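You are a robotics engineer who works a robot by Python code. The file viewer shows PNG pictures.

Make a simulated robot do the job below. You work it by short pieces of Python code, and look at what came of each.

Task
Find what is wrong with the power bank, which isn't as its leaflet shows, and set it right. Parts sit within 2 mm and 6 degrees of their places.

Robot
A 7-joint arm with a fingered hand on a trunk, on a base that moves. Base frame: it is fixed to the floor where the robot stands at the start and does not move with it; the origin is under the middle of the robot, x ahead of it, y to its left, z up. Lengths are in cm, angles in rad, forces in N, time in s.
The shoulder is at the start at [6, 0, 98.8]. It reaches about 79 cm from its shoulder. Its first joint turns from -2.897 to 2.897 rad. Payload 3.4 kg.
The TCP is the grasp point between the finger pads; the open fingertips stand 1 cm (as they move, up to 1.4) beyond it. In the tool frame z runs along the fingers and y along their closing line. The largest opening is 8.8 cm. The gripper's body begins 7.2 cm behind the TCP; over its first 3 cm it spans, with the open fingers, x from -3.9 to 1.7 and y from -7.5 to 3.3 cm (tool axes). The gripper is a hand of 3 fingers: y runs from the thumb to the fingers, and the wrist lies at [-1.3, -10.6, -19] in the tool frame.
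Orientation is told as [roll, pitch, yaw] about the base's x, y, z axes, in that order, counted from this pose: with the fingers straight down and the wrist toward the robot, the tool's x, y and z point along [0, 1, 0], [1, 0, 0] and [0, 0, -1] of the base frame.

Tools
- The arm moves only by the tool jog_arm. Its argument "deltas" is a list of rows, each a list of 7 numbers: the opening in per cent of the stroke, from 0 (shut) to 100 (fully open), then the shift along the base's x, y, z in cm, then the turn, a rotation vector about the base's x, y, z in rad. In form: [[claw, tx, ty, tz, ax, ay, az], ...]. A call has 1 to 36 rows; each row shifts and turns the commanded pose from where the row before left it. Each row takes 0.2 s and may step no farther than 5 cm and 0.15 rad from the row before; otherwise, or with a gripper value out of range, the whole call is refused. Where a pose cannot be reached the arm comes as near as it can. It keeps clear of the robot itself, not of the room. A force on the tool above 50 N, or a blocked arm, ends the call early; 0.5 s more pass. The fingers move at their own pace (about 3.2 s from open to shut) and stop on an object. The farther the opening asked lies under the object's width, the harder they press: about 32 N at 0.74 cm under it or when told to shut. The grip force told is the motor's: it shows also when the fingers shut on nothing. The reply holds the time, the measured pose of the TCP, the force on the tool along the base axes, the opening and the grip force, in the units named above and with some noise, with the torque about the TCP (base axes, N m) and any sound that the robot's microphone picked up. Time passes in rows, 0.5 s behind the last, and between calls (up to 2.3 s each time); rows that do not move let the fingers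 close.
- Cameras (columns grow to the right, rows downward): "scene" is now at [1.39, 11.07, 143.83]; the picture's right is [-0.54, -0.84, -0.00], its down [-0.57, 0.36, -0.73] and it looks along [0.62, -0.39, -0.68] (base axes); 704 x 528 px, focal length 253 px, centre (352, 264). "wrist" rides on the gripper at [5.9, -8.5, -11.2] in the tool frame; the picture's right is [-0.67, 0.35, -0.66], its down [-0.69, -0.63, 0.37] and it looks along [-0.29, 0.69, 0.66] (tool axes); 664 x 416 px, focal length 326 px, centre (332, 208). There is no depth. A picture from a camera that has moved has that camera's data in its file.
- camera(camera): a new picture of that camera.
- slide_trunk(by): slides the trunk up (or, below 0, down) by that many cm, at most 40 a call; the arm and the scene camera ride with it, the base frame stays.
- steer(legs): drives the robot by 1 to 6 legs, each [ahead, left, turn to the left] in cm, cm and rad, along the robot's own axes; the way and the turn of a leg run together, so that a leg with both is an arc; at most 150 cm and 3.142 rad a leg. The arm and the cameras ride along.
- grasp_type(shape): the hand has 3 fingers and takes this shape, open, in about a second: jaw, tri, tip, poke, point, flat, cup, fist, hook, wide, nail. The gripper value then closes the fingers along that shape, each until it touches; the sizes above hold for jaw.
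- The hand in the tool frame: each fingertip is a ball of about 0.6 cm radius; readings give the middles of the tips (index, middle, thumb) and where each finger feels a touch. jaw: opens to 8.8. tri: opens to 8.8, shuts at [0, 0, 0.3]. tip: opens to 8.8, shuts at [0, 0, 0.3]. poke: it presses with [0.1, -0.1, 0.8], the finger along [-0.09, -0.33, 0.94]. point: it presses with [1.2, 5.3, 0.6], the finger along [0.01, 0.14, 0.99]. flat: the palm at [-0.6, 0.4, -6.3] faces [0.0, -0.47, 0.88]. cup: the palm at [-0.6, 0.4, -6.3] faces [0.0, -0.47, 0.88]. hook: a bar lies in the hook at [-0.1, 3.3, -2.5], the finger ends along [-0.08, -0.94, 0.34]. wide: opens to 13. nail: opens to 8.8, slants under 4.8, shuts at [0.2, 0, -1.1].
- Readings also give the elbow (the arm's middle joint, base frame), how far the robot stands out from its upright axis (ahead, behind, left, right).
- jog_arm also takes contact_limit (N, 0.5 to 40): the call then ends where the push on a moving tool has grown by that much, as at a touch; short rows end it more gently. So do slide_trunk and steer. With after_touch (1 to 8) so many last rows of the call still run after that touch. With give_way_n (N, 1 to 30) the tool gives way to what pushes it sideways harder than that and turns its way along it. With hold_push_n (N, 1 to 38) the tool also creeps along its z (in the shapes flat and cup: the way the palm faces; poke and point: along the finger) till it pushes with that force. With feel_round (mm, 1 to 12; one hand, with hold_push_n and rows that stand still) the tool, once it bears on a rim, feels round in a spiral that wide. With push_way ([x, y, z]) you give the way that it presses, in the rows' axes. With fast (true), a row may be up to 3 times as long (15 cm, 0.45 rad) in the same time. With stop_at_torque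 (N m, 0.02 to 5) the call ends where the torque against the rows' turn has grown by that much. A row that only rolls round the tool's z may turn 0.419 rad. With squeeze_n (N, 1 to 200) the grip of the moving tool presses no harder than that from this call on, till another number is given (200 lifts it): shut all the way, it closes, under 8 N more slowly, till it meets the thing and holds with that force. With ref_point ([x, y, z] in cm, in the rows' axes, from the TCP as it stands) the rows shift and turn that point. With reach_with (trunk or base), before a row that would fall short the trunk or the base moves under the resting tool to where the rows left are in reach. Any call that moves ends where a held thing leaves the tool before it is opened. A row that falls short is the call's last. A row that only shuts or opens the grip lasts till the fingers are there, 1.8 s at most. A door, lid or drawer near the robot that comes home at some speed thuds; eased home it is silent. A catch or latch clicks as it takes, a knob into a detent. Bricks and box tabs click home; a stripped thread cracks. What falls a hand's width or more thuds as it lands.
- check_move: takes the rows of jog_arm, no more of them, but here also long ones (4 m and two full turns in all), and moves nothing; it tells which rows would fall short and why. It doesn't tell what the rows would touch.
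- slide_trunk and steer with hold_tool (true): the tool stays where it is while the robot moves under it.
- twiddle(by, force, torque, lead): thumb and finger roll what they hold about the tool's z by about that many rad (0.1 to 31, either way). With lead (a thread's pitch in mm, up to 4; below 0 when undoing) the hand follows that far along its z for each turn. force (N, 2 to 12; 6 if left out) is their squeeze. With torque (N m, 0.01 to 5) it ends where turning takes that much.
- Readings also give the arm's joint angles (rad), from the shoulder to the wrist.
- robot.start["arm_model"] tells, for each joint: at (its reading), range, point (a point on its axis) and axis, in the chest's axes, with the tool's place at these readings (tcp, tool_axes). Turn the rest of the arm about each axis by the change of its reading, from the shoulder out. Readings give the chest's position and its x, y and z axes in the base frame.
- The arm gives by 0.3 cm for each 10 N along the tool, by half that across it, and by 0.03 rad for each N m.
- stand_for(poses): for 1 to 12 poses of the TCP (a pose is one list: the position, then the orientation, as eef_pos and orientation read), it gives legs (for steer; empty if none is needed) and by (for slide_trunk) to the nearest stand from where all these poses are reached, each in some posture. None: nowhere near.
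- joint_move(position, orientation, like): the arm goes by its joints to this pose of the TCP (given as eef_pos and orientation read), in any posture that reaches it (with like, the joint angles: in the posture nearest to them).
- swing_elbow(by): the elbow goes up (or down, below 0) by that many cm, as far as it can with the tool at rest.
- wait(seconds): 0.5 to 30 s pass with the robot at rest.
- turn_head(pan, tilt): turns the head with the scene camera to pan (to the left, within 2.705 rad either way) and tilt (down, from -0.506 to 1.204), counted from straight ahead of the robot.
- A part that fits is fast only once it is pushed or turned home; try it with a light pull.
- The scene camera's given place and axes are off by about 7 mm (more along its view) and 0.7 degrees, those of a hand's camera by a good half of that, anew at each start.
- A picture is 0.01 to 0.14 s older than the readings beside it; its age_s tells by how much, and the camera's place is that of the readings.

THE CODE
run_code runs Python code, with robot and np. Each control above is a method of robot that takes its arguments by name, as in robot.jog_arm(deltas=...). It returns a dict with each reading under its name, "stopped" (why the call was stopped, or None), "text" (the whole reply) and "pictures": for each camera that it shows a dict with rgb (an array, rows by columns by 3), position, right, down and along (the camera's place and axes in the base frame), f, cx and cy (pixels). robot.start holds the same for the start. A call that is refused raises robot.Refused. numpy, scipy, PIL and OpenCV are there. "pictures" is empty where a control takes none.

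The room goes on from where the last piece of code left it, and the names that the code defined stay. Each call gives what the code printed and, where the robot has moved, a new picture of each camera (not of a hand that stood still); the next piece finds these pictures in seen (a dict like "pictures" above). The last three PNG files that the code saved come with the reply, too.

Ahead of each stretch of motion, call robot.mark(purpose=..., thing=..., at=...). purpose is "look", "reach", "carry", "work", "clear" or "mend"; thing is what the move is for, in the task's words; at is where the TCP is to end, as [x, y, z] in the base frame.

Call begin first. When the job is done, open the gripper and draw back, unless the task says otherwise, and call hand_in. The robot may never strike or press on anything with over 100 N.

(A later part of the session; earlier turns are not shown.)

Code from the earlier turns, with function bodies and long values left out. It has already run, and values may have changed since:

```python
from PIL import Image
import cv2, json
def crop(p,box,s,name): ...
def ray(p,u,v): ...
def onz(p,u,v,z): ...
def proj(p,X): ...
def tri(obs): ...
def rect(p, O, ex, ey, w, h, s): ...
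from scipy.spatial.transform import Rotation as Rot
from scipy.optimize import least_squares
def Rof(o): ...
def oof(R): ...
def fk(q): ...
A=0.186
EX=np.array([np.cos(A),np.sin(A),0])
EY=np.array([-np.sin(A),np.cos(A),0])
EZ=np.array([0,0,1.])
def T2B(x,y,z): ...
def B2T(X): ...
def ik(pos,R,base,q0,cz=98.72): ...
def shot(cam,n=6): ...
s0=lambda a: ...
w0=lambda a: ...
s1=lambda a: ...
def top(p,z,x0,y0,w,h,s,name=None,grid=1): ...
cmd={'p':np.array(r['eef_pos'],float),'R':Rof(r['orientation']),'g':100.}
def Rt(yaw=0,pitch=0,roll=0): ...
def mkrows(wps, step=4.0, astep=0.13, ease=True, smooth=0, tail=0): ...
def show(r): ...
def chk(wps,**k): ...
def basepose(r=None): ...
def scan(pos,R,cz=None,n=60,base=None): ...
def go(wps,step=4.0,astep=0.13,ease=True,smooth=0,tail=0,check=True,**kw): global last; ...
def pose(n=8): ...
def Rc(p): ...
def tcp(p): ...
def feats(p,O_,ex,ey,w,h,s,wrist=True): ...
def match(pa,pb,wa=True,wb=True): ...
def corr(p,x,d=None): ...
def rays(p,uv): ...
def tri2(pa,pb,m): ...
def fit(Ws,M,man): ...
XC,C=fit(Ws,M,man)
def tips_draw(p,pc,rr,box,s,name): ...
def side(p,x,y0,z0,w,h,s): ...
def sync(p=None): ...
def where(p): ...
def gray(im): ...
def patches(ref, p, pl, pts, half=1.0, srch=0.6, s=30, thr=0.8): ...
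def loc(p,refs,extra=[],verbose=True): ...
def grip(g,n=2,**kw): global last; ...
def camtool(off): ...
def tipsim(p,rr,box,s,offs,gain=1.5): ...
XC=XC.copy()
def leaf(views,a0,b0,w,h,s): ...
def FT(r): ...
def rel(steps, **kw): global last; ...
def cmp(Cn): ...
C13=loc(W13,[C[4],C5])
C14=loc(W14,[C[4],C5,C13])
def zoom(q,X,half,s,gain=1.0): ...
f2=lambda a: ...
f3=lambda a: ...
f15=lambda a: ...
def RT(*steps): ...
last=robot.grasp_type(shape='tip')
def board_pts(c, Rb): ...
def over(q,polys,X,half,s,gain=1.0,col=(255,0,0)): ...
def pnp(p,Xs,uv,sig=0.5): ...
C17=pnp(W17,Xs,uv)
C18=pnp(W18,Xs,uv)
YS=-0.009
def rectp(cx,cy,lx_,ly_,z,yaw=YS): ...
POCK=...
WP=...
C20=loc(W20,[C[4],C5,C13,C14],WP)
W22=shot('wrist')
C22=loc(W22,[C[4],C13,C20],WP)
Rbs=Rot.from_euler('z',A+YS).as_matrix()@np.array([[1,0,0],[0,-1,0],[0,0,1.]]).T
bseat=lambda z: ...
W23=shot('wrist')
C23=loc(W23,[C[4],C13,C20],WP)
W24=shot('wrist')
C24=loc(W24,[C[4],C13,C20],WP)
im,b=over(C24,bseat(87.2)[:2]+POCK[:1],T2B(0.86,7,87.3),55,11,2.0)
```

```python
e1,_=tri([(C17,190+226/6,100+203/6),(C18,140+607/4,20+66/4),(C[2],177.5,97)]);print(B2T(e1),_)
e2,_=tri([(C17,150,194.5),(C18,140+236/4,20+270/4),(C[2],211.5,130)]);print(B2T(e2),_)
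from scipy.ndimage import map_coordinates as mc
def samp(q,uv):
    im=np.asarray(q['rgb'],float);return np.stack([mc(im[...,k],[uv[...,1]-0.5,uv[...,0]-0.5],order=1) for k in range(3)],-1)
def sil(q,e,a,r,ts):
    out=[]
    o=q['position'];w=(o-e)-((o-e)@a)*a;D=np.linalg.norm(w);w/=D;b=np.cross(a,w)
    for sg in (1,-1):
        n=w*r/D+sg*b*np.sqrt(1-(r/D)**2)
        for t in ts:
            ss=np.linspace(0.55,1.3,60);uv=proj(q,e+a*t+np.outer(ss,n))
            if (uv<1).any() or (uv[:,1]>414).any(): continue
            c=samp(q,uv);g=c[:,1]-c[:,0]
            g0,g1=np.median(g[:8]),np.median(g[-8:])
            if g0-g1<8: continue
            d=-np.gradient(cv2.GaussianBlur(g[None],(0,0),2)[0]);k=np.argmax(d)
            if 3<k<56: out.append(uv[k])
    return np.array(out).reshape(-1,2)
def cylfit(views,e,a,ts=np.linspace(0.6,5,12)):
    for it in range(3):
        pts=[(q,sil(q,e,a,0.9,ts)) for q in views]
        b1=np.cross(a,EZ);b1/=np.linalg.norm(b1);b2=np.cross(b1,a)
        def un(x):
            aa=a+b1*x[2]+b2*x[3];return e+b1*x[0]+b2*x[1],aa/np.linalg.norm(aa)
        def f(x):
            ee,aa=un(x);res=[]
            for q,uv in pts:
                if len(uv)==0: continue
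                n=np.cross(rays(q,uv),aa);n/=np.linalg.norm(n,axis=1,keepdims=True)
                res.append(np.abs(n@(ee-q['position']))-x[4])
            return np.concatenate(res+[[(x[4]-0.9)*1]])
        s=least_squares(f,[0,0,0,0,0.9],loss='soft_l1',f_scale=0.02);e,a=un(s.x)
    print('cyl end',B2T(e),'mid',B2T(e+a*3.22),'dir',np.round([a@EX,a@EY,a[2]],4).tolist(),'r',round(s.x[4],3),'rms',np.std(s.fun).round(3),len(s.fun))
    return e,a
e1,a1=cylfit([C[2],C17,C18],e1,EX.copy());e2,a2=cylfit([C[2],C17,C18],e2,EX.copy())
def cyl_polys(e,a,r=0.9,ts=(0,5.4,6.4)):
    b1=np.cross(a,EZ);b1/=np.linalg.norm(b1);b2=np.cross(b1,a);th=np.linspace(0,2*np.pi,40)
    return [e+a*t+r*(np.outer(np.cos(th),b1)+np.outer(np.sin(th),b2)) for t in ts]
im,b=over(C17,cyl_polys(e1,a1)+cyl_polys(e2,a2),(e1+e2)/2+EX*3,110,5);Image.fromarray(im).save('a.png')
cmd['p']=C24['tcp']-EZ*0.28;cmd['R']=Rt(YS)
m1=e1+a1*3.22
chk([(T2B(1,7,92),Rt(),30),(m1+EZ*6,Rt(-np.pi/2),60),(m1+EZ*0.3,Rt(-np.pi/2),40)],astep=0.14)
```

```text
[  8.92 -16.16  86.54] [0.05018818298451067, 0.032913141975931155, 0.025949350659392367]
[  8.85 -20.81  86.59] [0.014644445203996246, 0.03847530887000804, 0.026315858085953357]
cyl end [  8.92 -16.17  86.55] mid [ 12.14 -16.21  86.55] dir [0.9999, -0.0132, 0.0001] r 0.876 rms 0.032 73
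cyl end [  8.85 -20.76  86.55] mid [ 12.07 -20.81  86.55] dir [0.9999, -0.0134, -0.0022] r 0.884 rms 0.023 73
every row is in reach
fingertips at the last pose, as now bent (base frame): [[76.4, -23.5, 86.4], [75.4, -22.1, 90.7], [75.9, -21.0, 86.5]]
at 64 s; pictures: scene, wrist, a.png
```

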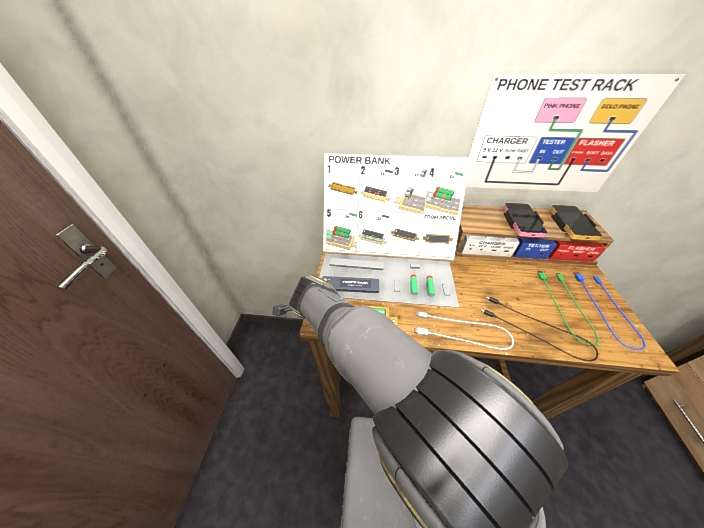

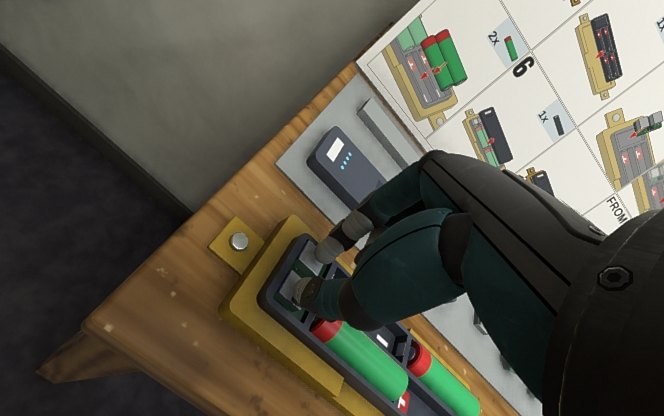

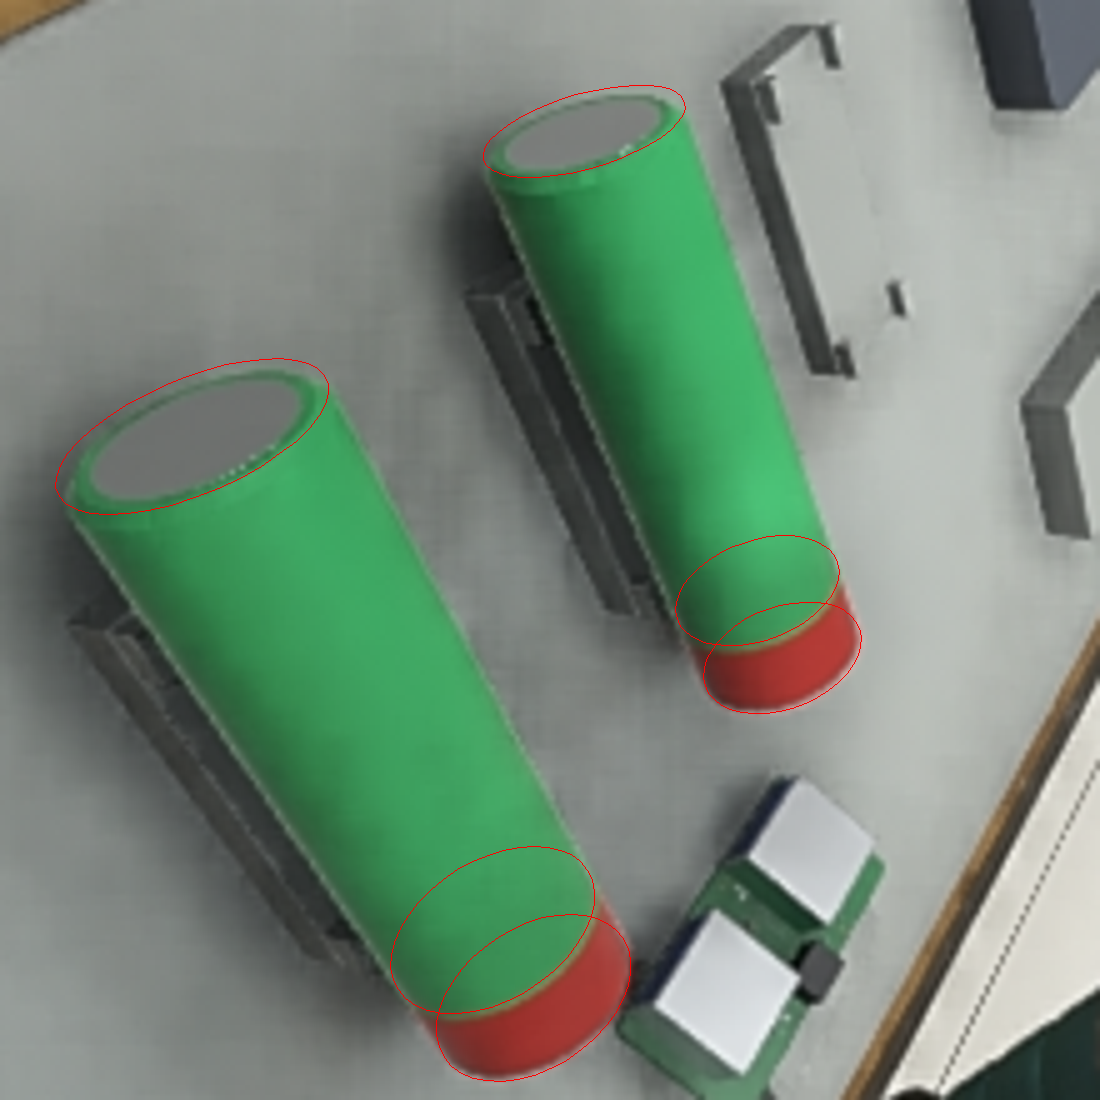

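```python
m1=e1+a1*3.25;m2=e2+a2*3.25
RC=Rt(-np.pi/2-0.013)
robot.mark(purpose="reach",thing="power bank cell",at=list(m1+EZ*0.4))
go([(T2B(1,7,90),Rt(YS),16),(T2B(3,3,93),Rt(-0.3),25),(m1+EZ*6,RC,38),(m1+EZ*2.8,RC,38)],step=3,astep=0.14,tail=1)
W25=shot('wrist');r25=last;where(W25);q25=corr(W25,XC)
im,b=over(q25,cyl_polys(e1,a1)+cyl_polys(e2,a2),m1,110,5);print(b);Image.fromarray(im).save('a.png')
```

```text
t 67.6 T [ 12.14 -16.37  89.23] o [0.0, -0.004, -1.582] F [0.2, 0.2, 0.7] M [-0.02, 0.04, 0.0] open 3.26 ff 0.1 stopped None
  tips [[0.0, 2.22, 0.21], [-0.72, -0.36, -3.9], [-0.01, -2.34, 0.32]] q [2.119, -0.829, 2.091, 1.475, 0.056, 1.269, 1.679] elbow [42.75, -16.65, 114.94]
   joints allow a turn about the tool's z of : [1.047, -1.396]
at [ 12.07 -16.45  89.21] [0.0014, -0.0029, -1.5815]
(176, 171, 396, 391)
at 68 s; pictures: scene, wrist, a.png
```

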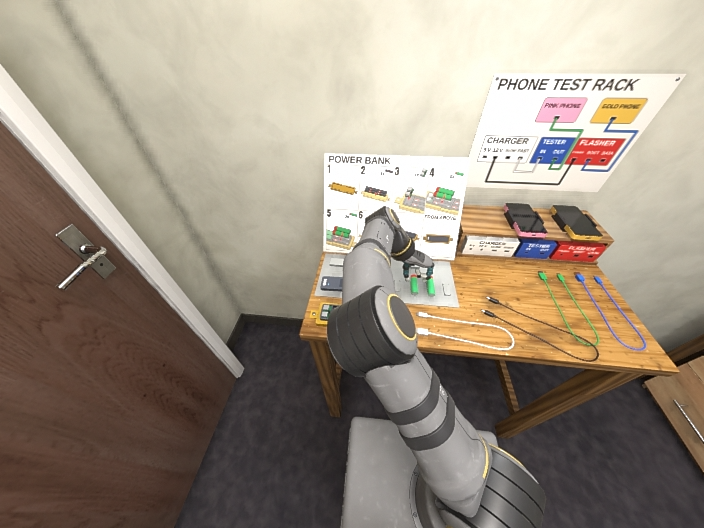

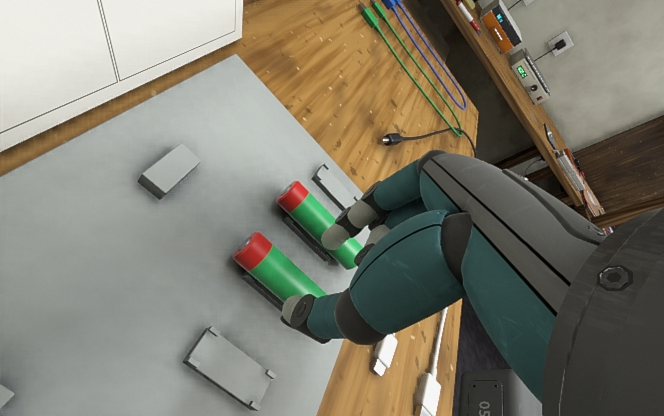

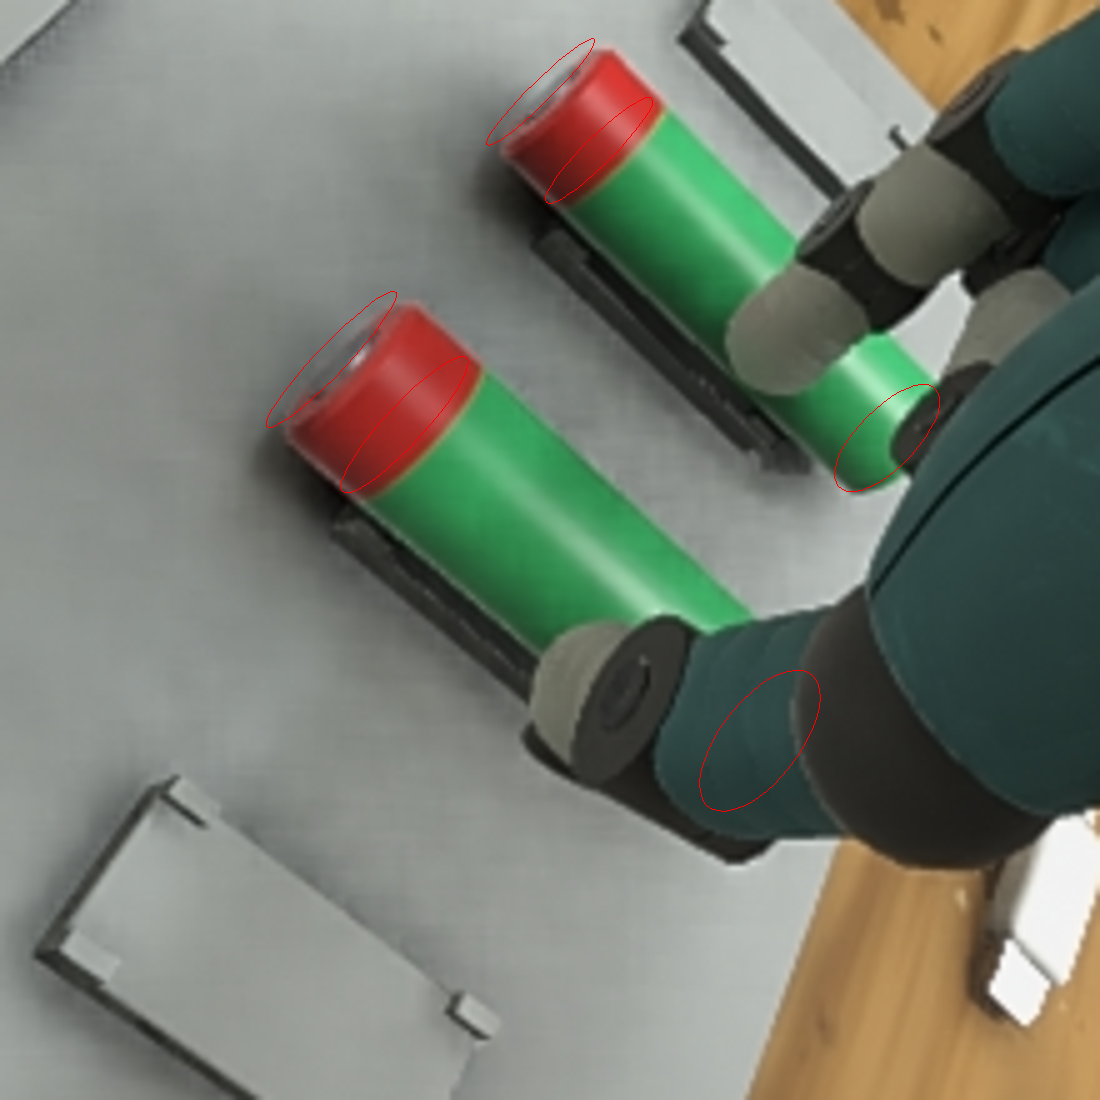

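```python
cmd['p']=T2B(12.2,-16.41,89.23)
go([(T2B(12.16,-16.23,88.2),RC,35),(T2B(12.16,-16.23,86.92),RC,32)],step=0.8,tail=1)
W26=shot('wrist');r26=last;where(W26)
grip(0,3,squeeze_n=7)
W27=shot('wrist');r27=last;q27=corr(W27,XC)
im,b=over(corr(W26,XC),cyl_polys(e1,a1)+cyl_polys(e2,a2),m1,100,6);im2,b=over(q27,cyl_polys(e1,a1)+cyl_polys(e2,a2),m1,100,6);print(b);Image.fromarray(im).save('a.png');Image.fromarray(im2).save('b.png')
```

```text
t 69.0 T [ 12.38 -16.32  86.97] o [0.0, -0.004, -1.582] F [0.7, 1.3, 0.0] M [-0.01, -0.03, 0.02] open 2.74 ff 0.1 stopped None
  tips [[0.05, 1.89, 0.33], [-0.72, -0.31, -3.91], [-0.11, -2.13, 0.22]] q [2.138, -0.857, 2.133, 1.491, 0.059, 1.223, 1.71] elbow [43.23, -16.48, 114.53]
   joints allow a turn about the tool's z of : [1.222, -1.396]
at [ 12.33 -16.22  86.89] [0.0022, -0.0051, -1.5817]
t 70.6 T [ 12.38 -16.3   86.96] o [0.0, -0.004, -1.582] F [0.0, 0.2, 0.1] M [0.0, -0.03, 0.02] open 1.55 ff 7.2 stopped None
  tips [[-0.08, 1.05, 0.26], [-0.66, -0.34, -4.54], [0.01, -1.48, 0.25]] q [2.136, -0.857, 2.133, 1.492, 0.059, 1.223, 1.71] elbow [43.23, -16.48, 114.53]
   mean force : [-0.05, -0.02, 0.02]
   touch : [[-0.02, 0.85, 0.17], None, [0.0, -0.95, 0.12]]
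   joints allow a turn about the tool's z of : [1.222, -1.396]
(219, 170, 419, 370)
at 71 s; pictures: scene, wrist, a.png, b.png
```

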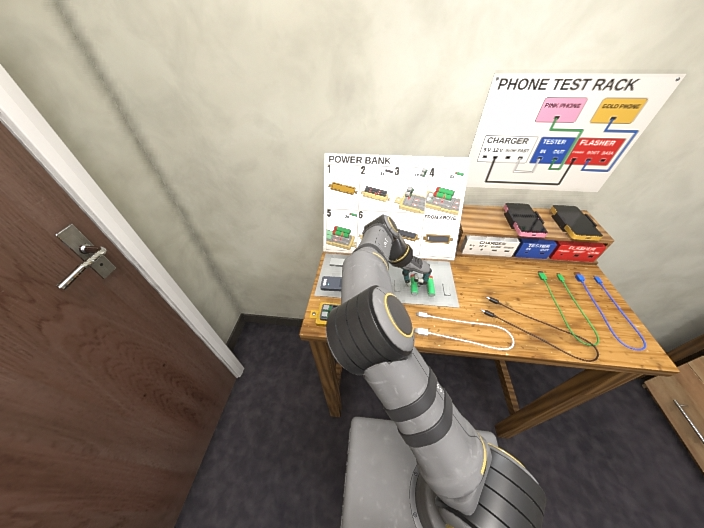

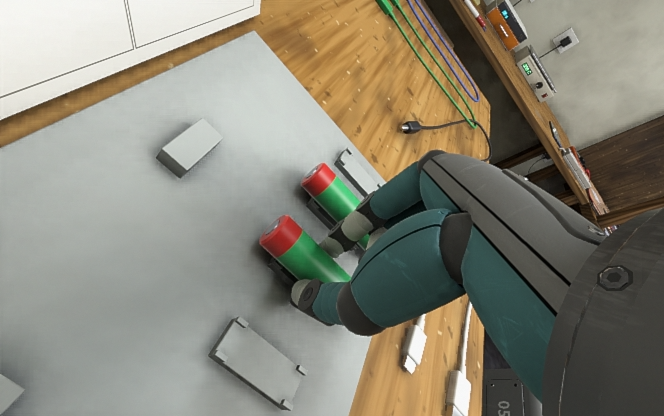

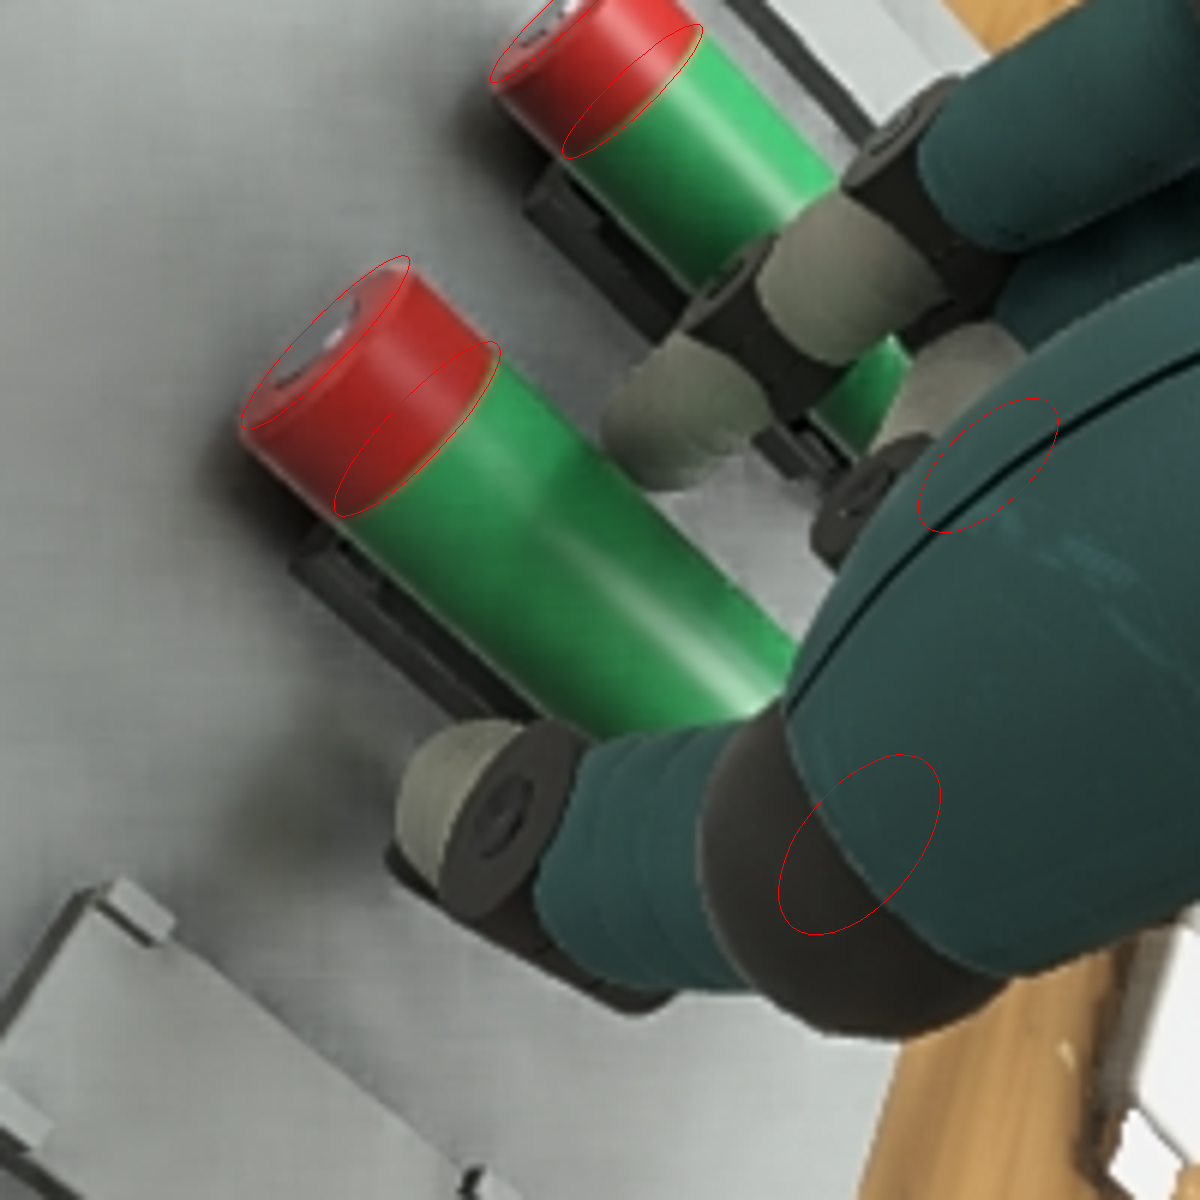

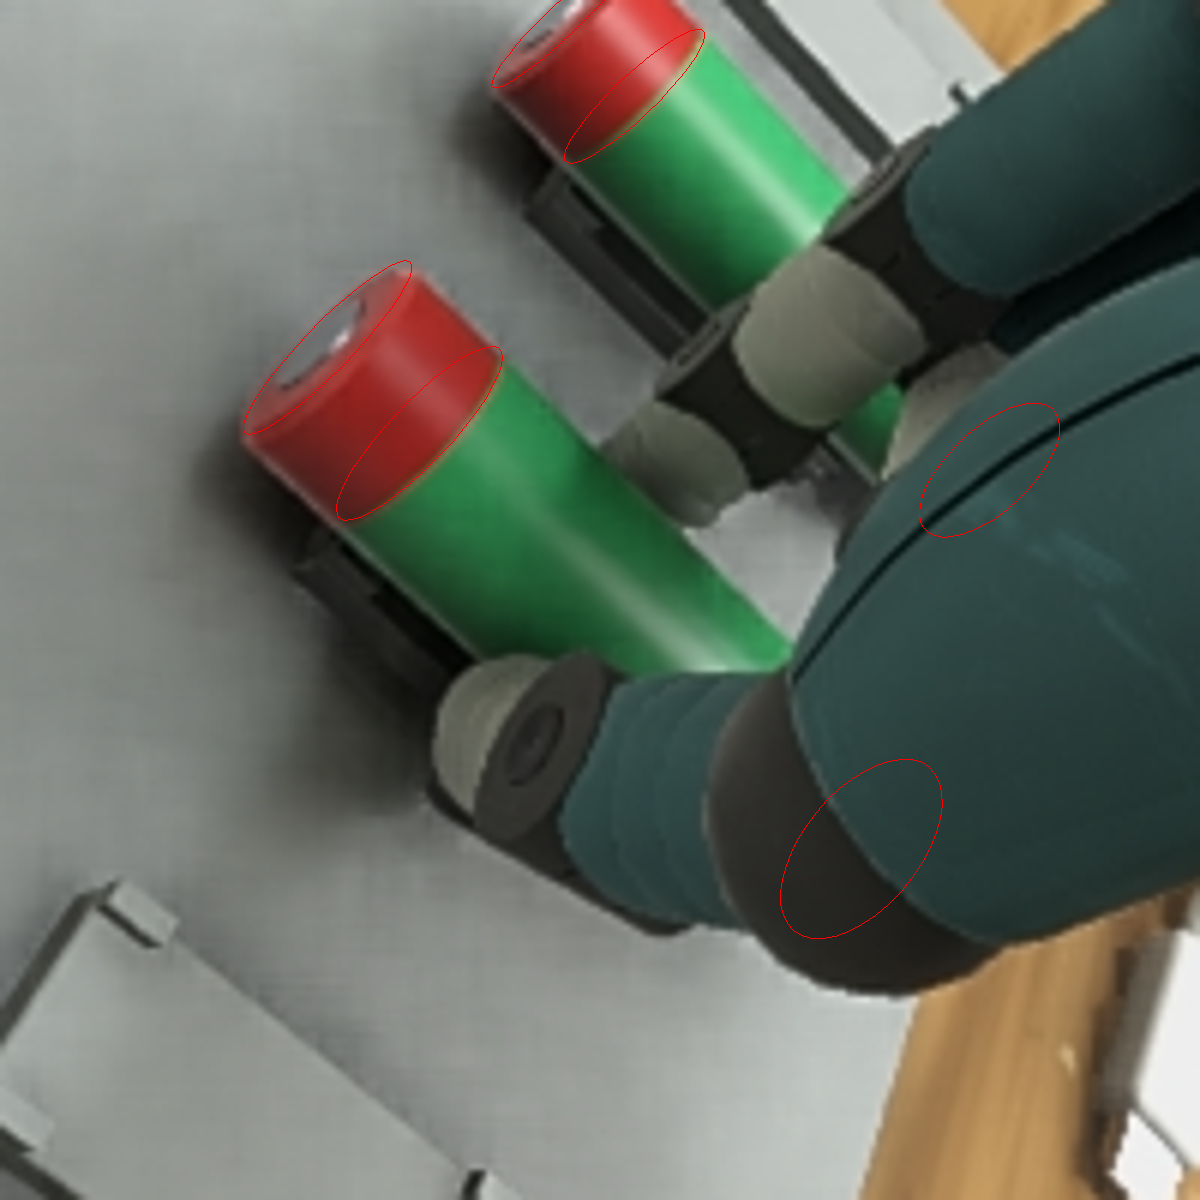

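```python
t27,R27=tcp(W27);et=R27.T@(e1-t27);at=R27.T@a1;ct=et+at*3.25;print(ct,at)
RP=RT(('y',0.2),('z',YS))
def tcp_for(cen,R,ct): return cen-R@ct
hov=tcp_for(T2B(1.91,2.28,88.7),RP,ct)
wps=[(cmd['p']+EZ*2.5,RC,0),(T2B(10.5,-13.5,92.5),Rt(-1.35),0),(hov+EZ*2.5,RP,0),(hov,RP,0)]
chk(wps+[(hov-EZ*1.2,RP,0)],step=2.5,astep=0.13)
robot.mark(purpose="carry",thing="power bank cell",at=list(hov-EZ*0.9))
go(wps,step=2.5,astep=0.13,tail=1)
W28=shot('wrist');r28=last;C28=loc(W28,[C[4],C13,C14,C20],WP)
im,b=over(C28,cyl_polys(C28['tcp']+C28['R']@et,C28['R']@at)+POCK[1:3],T2B(1.5,3.5,88),75,8,1.6);print(b);Image.fromarray(im).save('a.png')
```

```text
[-0.17  0.02  0.33] [1. 0. 0.]
every row is in reach
fingertips at the last pose, as now bent (base frame): [[63.6, -5.5, 87.3], [63.3, -6.3, 92.2], [61.2, -6.0, 87.9]]
t 74.7 T [ 1.98  2.55 89.1 ] o [0.0, 0.196, -0.003] F [-0.6, 0.3, -0.9] M [0.01, 0.01, 0.04] open 1.58 ff 7.7 stopped None
  tips [[-0.08, 1.05, 0.26], [-0.69, -0.3, -4.86], [0.01, -1.48, 0.25]] q [1.599, -0.257, 2.18, 1.993, -0.087, 0.634, 0.698] elbow [34.22, -25.95, 123.38]
   touch : [[0.02, 0.79, 0.16], None, [-0.04, -0.99, 0.15]]
   joints allow a turn about the tool's z of : [1.92, -2.618]
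loc [10, 5, 4, 12, 5, 3, 10, 0, 0, 8, 2, 4] d [-0.0466, -0.0027, -0.1636, -0.0009, 0.0006, 0.0011] med 0.04 tcp [ 1.97  2.61 89.09] [0.0009, 0.195, -0.0045]
(217, 190, 367, 340)
at 75 s; pictures: scene, wrist, a.png
```

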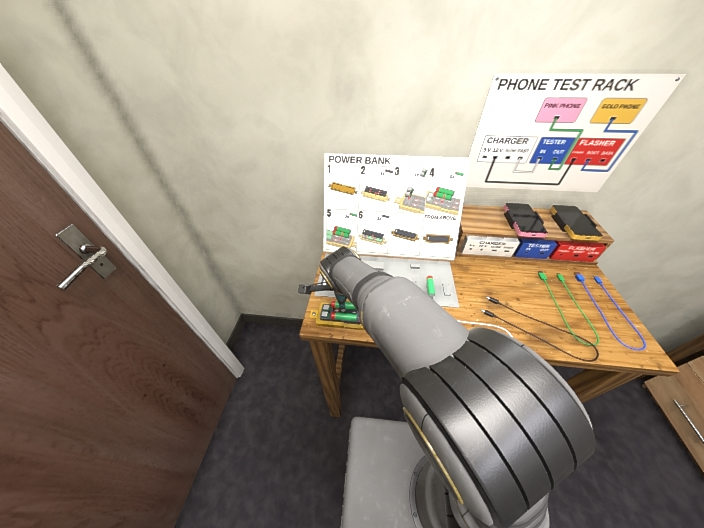

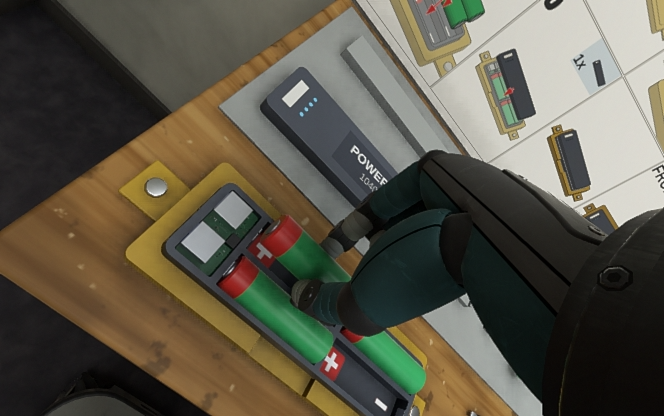

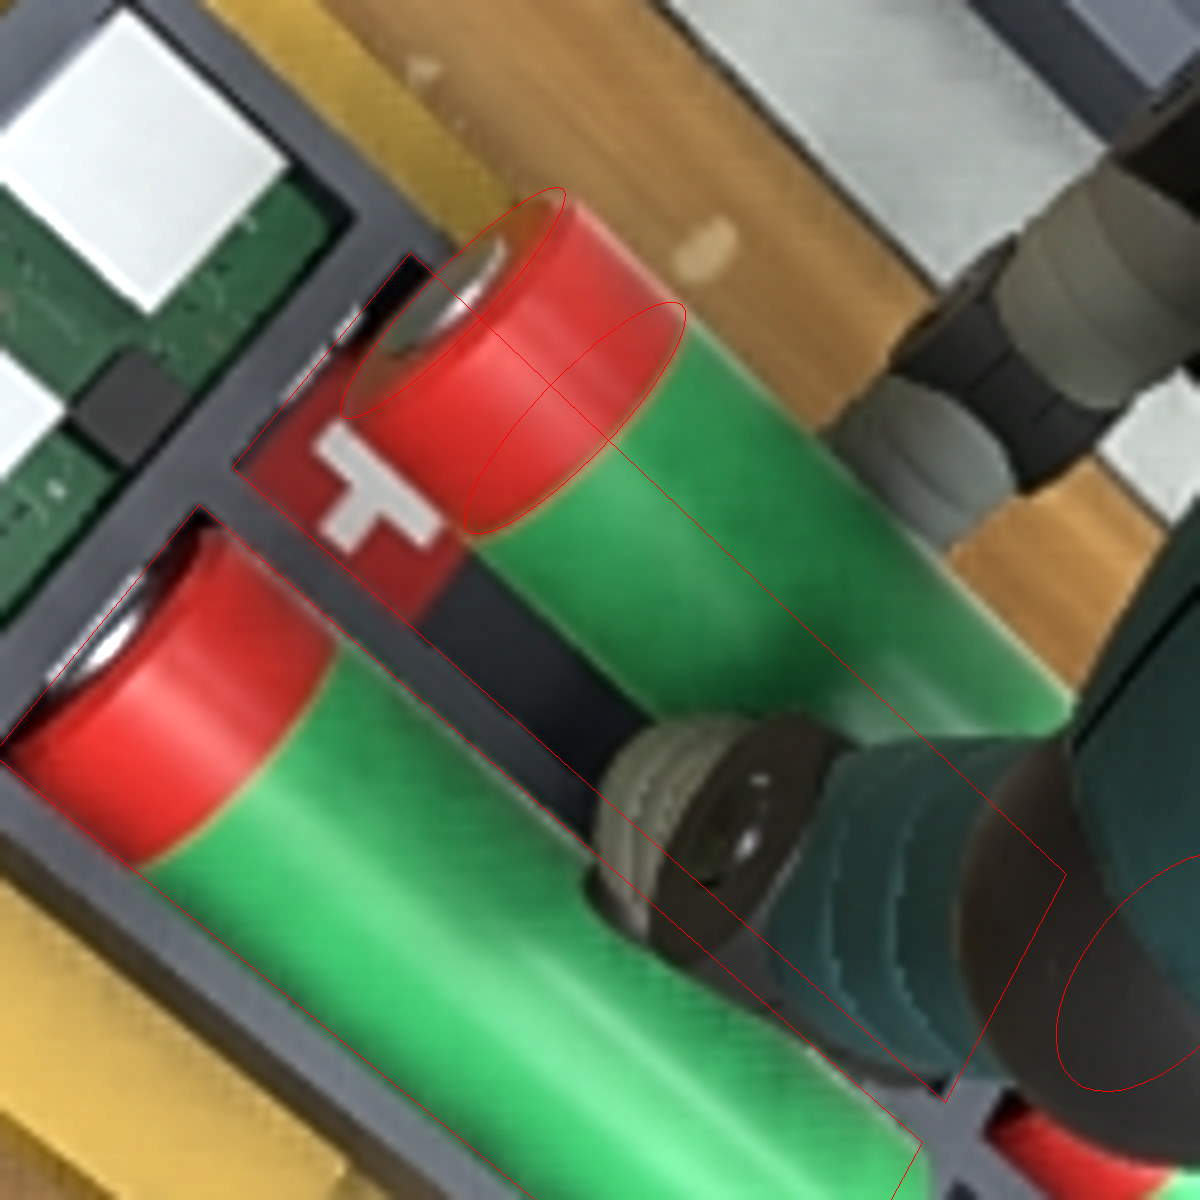

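```python
def band(q,e,a,r=0.9,t0=5.4):
    o=q['position'];w=(o-e)-((o-e)@a)*a;w/=np.linalg.norm(w);b=np.cross(a,w);out=[]
    for ph in np.linspace(-0.8,0.8,9):
        ts=np.linspace(t0-0.5,t0+0.5,101);c=samp(q,proj(q,e+np.outer(ts,a)+r*(w*np.cos(ph)+b*np.sin(ph))));g=c[:,1]-c[:,0]
        mid=(np.median(g[:15])+np.median(g[-15:]))/2;out.append(ts[np.argmax(g<mid)])
    return np.median(out),np.round(out,2)
aS=Rt(YS)[:,0]
en=T2B(-0.27,2.31,86.75)-aS*3.25
for q in (C13,C14,C28): 
    t,o=band(q,en,aS);print('neigh',o,B2T(en+aS*t))
en2=T2B(1.85,-4.71,86.75)-aS*3.25
for q in (C14,C20,C24): 
    t,o=band(q,en2,aS);print('neigh2',o,B2T(en2+aS*t))
cylfit([C14,C20,C24,C28],en2,aS.copy(),np.linspace(0.5,3.5,8))
print('spare',band(C17,e1,a1)[0],band(C18,e1,a1)[0],band(C17,e2,a2)[0],band(C18,e2,a2)[0])
def held(Cn,et,at):
    e=Cn['tcp']+Cn['R']@et;a=Cn['R']@at;t,o=band(Cn,e,a)
    uv=sil(Cn,e,a,0.9,np.linspace(3.6,5.1,4));n=np.cross(rays(Cn,uv),a);n/=np.linalg.norm(n,axis=1,keepdims=True)
    print('held band',o,B2T(e+a*t),'mid',B2T(e+a*3.25),'dir',np.round([a@EX,a@EY,a[2]],3).tolist(),'sil',n@(e-Cn['position']));return B2T(e+a*t)
held(C28,et,at)
```

```text
neigh [5.45 5.45 5.45 5.45 5.45 5.44 5.45 5.45 4.96] [-0.25  4.51 86.75]
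neigh [5.45 5.45 5.45 5.45 5.45 5.45 5.45 5.45 5.44] [-0.25  4.51 86.75]
neigh [5.46 5.46 5.46 5.46 5.45 5.45 5.46 5.46 5.46] [-0.25  4.52 86.75]
neigh2 [5.41 5.42 5.42 5.42 5.41 5.41 5.41 5.4  5.4 ] [ 1.87 -2.55 86.75]
neigh2 [5.39 5.4  5.4  5.41 5.41 5.42 5.41 5.41 5.39] [ 1.87 -2.55 86.75]
neigh2 [5.39 5.41 5.41 5.41 5.41 5.41 5.41 5.4  5.39] [ 1.87 -2.55 86.75]
cyl end [ 1.81 -7.96 86.82] mid [ 1.75 -4.75 87.03] dir [-0.019, 0.9976, 0.0661] r 0.844 rms 0.028 58
spare 5.48 5.460000000000001 5.470000000000001 5.48
held band [5.39 5.39 5.39 5.39 5.38 5.38 5.39 5.39 5.39] [ 1.93  4.58 88.75] mid [ 1.92  2.44 88.75] dir [0.007, 1.0, -0.002] sil [-0.84 -0.86 -0.87 -0.87  0.78  0.97  0.97  0.97]
at 75 s; pictures: none, as the robot has not moved
```

```python
rel([[0,-0.01,-0.05,-0.15],[0,0,-0.05,-0.25],[0,0,0,-0.2]]+[[0,0,0,-0.12]]*6,contact_limit=2)
W29=shot('wrist');r29=last;C29=loc(W29,[C[4],C13,C28,C20],WP);held(C29,et,at)
im,b=over(C29,cyl_polys(C29['tcp']+C29['R']@et,C29['R']@at)+POCK[1:3],T2B(1.5,3.5,87.5),75,8,1.6);print(b);Image.fromarray(im).save('a.png')
```

```text
t 76.4 T [ 2.01  2.31 88.47] o [-0.002, 0.196, -0.007] F [0.2, 0.6, 0.4] M [0.01, -0.02, 0.0] open 1.48 ff 7.2 stopped stopped in row 6: the force on the tool changed by as much as was asked; the commanded pose now lies on the row's line, as far along as the tool got
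  tips [[-0.08, 1.05, 0.26], [-0.69, -0.3, -4.86], [0.01, -1.48, 0.25]] q [1.609, -0.274, 2.183, 2.004, -0.066, 0.613, 0.686] elbow [34.44, -25.26, 123.23]
   touch : [[0.03, 0.84, 0.17], None, [-0.03, -1.05, 0.11]]
   joints allow a turn about the tool's z of : [1.92, -2.793]
   stopped in row 6 : the force on the tool changed by as much as was asked; the commanded pose now lies on the row's line, as far along as the tool got
   F_table [0.31 0.55 0.4 ] M_table [ 0.01 -0.02  0.  ]
loc [10, 5, 4, 12, 5, 3, 15, 6, 5, 8, 2, 3] d [-0.0032, -0.0662, -0.0894, -0.0007, -0.0008, 0.001] med 0.05 tcp [ 1.98  2.44 88.34] [-0.0001, 0.1976, -0.0075]
held band [5.34 5.35 5.35 5.35 5.35 5.36 5.37 5.38 5.39] [ 1.94  4.37 88.  ] mid [ 1.92  2.27 88.01] dir [0.009, 1.0, -0.003] sil [-0.83 -0.84 -0.86 -0.86  0.82  1.01  0.99  0.99]
(217, 187, 367, 337)
at 76 s; pictures: scene, wrist, a.png
```

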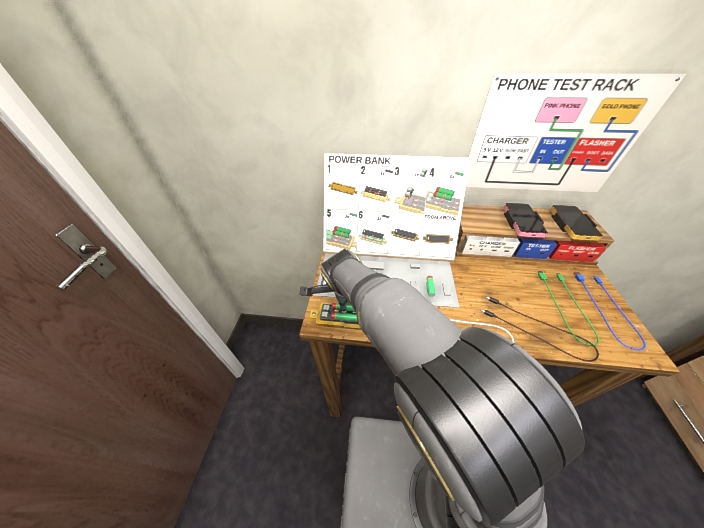

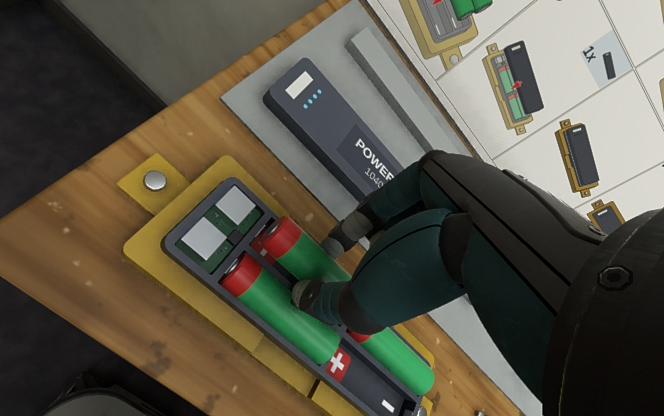

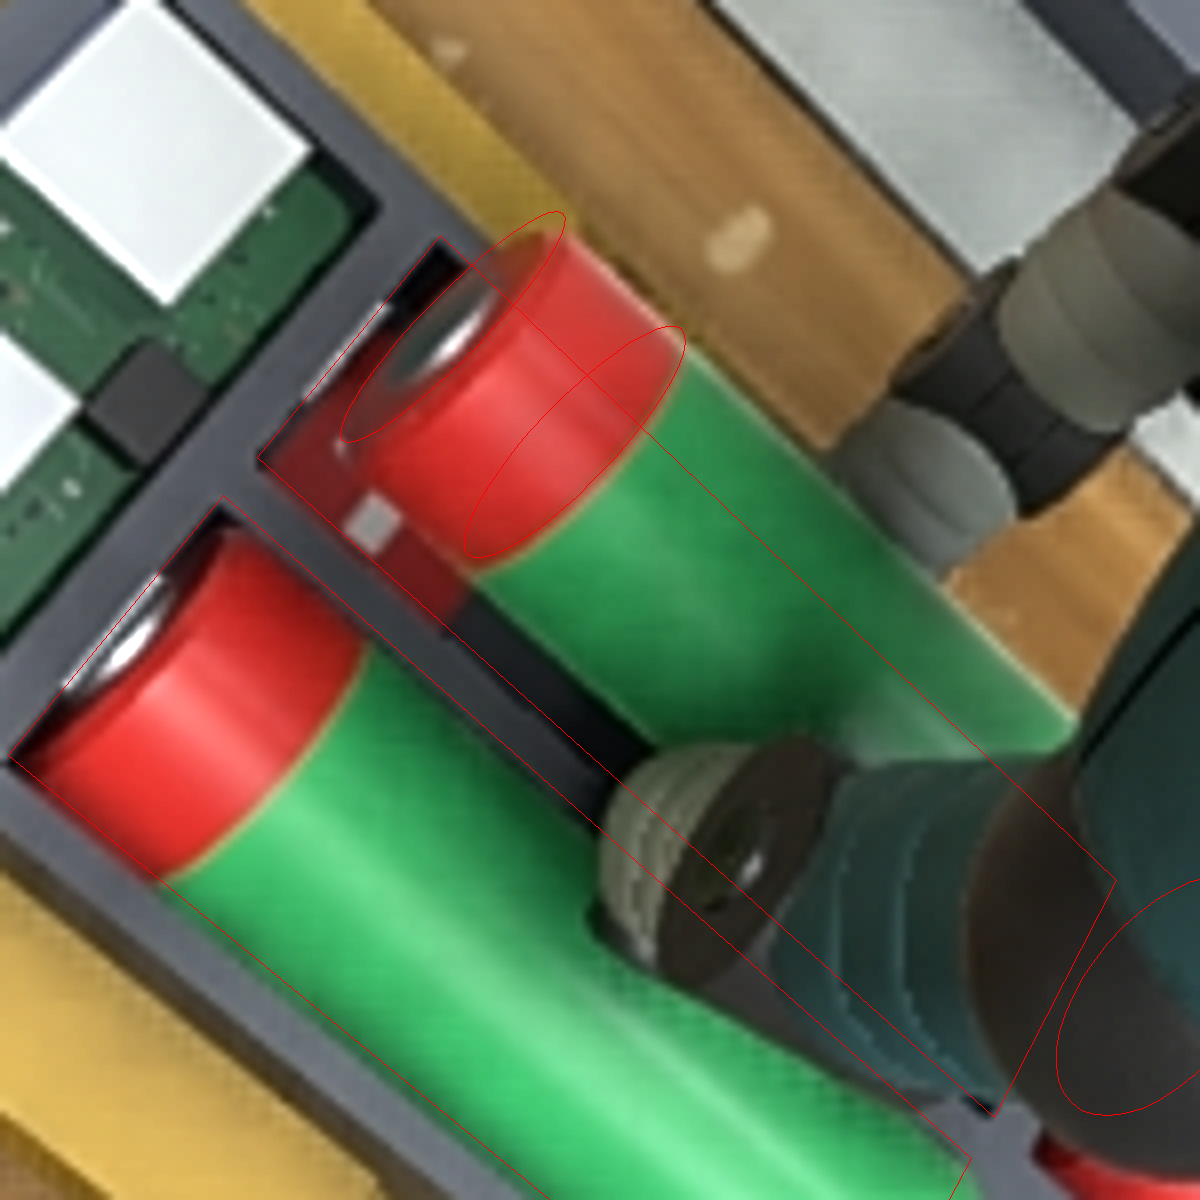

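```python
rel([[0,0,0.08,0.02],[0,0,0,0]])
W30=shot('wrist');r30=last;C30=loc(W30,[C[4],C13,C28,C20],WP);held(C30,et,at)
```

```text
t 77.1 T [ 1.84  2.35 88.45] o [-0.002, 0.196, -0.007] F [0.3, -0.3, 0.4] M [0.04, 0.01, 0.01] open 1.48 ff 7.1 stopped None
  tips [[-0.08, 1.05, 0.26], [-0.69, -0.3, -4.86], [-0.18, -1.36, 0.19]] q [1.607, -0.274, 2.183, 2.004, -0.065, 0.611, 0.686] elbow [34.6, -25.42, 123.35]
   touch : [[0.04, 0.81, 0.17], None, [0.04, -1.12, 0.3]]
   joints allow a turn about the tool's z of : [1.92, -2.793]
   F_table [ 0.24 -0.35  0.4 ] M_table [0.04 0.   0.01]
loc [10, 5, 4, 12, 5, 3, 15, 6, 5, 8, 2, 3] d [-0.0194, 0.1235, -0.0855, -0.001, -0.0005, 0.0004] med 0.05 tcp [ 1.96  2.51 88.33] [0.0, 0.1973, -0.0073]
held band [5.3  5.3  5.31 5.32 5.32 5.34 5.35 5.36 5.38] [ 1.92  4.41 88.  ] mid [ 1.9   2.34 88.  ] dir [0.009, 1.0, -0.003] sil [-0.84 -0.83 -0.84 -0.82  0.89  1.01  1.01]
at 77 s; pictures: scene, wrist
```

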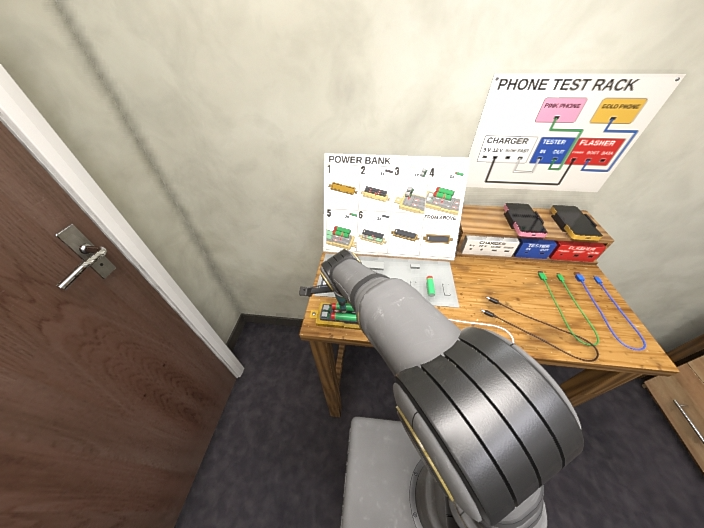

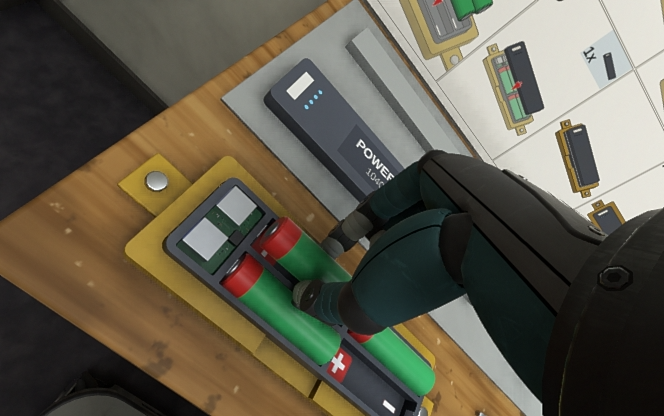

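```python
rel([[0,0,0.01,0.08],[0,0,0,0],[18,0,0,0],[21,0,0,0.01],[24,0,0,0.02],[28,0,0,0.05]])
W31=shot('wrist');r31=last;C31=loc(W31,[C[4],C13,C28,C20],WP)
es1=T2B(1.91,2.28,86.75)-aS*3.25
im,b=over(C31,cyl_polys(es1,aS,ts=(0,5.45,6.4)),T2B(1.5,2.5,87.5),100,6,1.6);print(b);Image.fromarray(im).save('a.png')
```

```text
t 78.9 T [ 2.09  2.52 88.65] o [-0.002, 0.196, -0.007] F [0.0, 0.6, 0.4] M [0.02, -0.01, -0.01] open 2.44 ff 0.0 stopped None
  tips [[0.06, 1.84, 0.27], [-0.75, -0.43, -4.37], [-0.01, -1.95, 0.21]] q [1.611, -0.279, 2.185, 1.991, -0.059, 0.62, 0.682] elbow [34.26, -25.36, 123.06]
   joints allow a turn about the tool's z of : [1.92, -2.618]
   F_table [0.11 0.59 0.4 ] M_table [ 0.02 -0.01 -0.01]
loc [10, 4, 5, 12, 4, 3, 15, 5, 5, 8, 2, 3] d [-0.0797, 0.0553, -0.097, 0.0007, -0.0002, 0.0016] med 0.05 tcp [ 2.1   2.69 88.55] [-0.0001, 0.1975, -0.0072]
(206, 181, 406, 381)
at 79 s; pictures: scene, wrist, a.png
```

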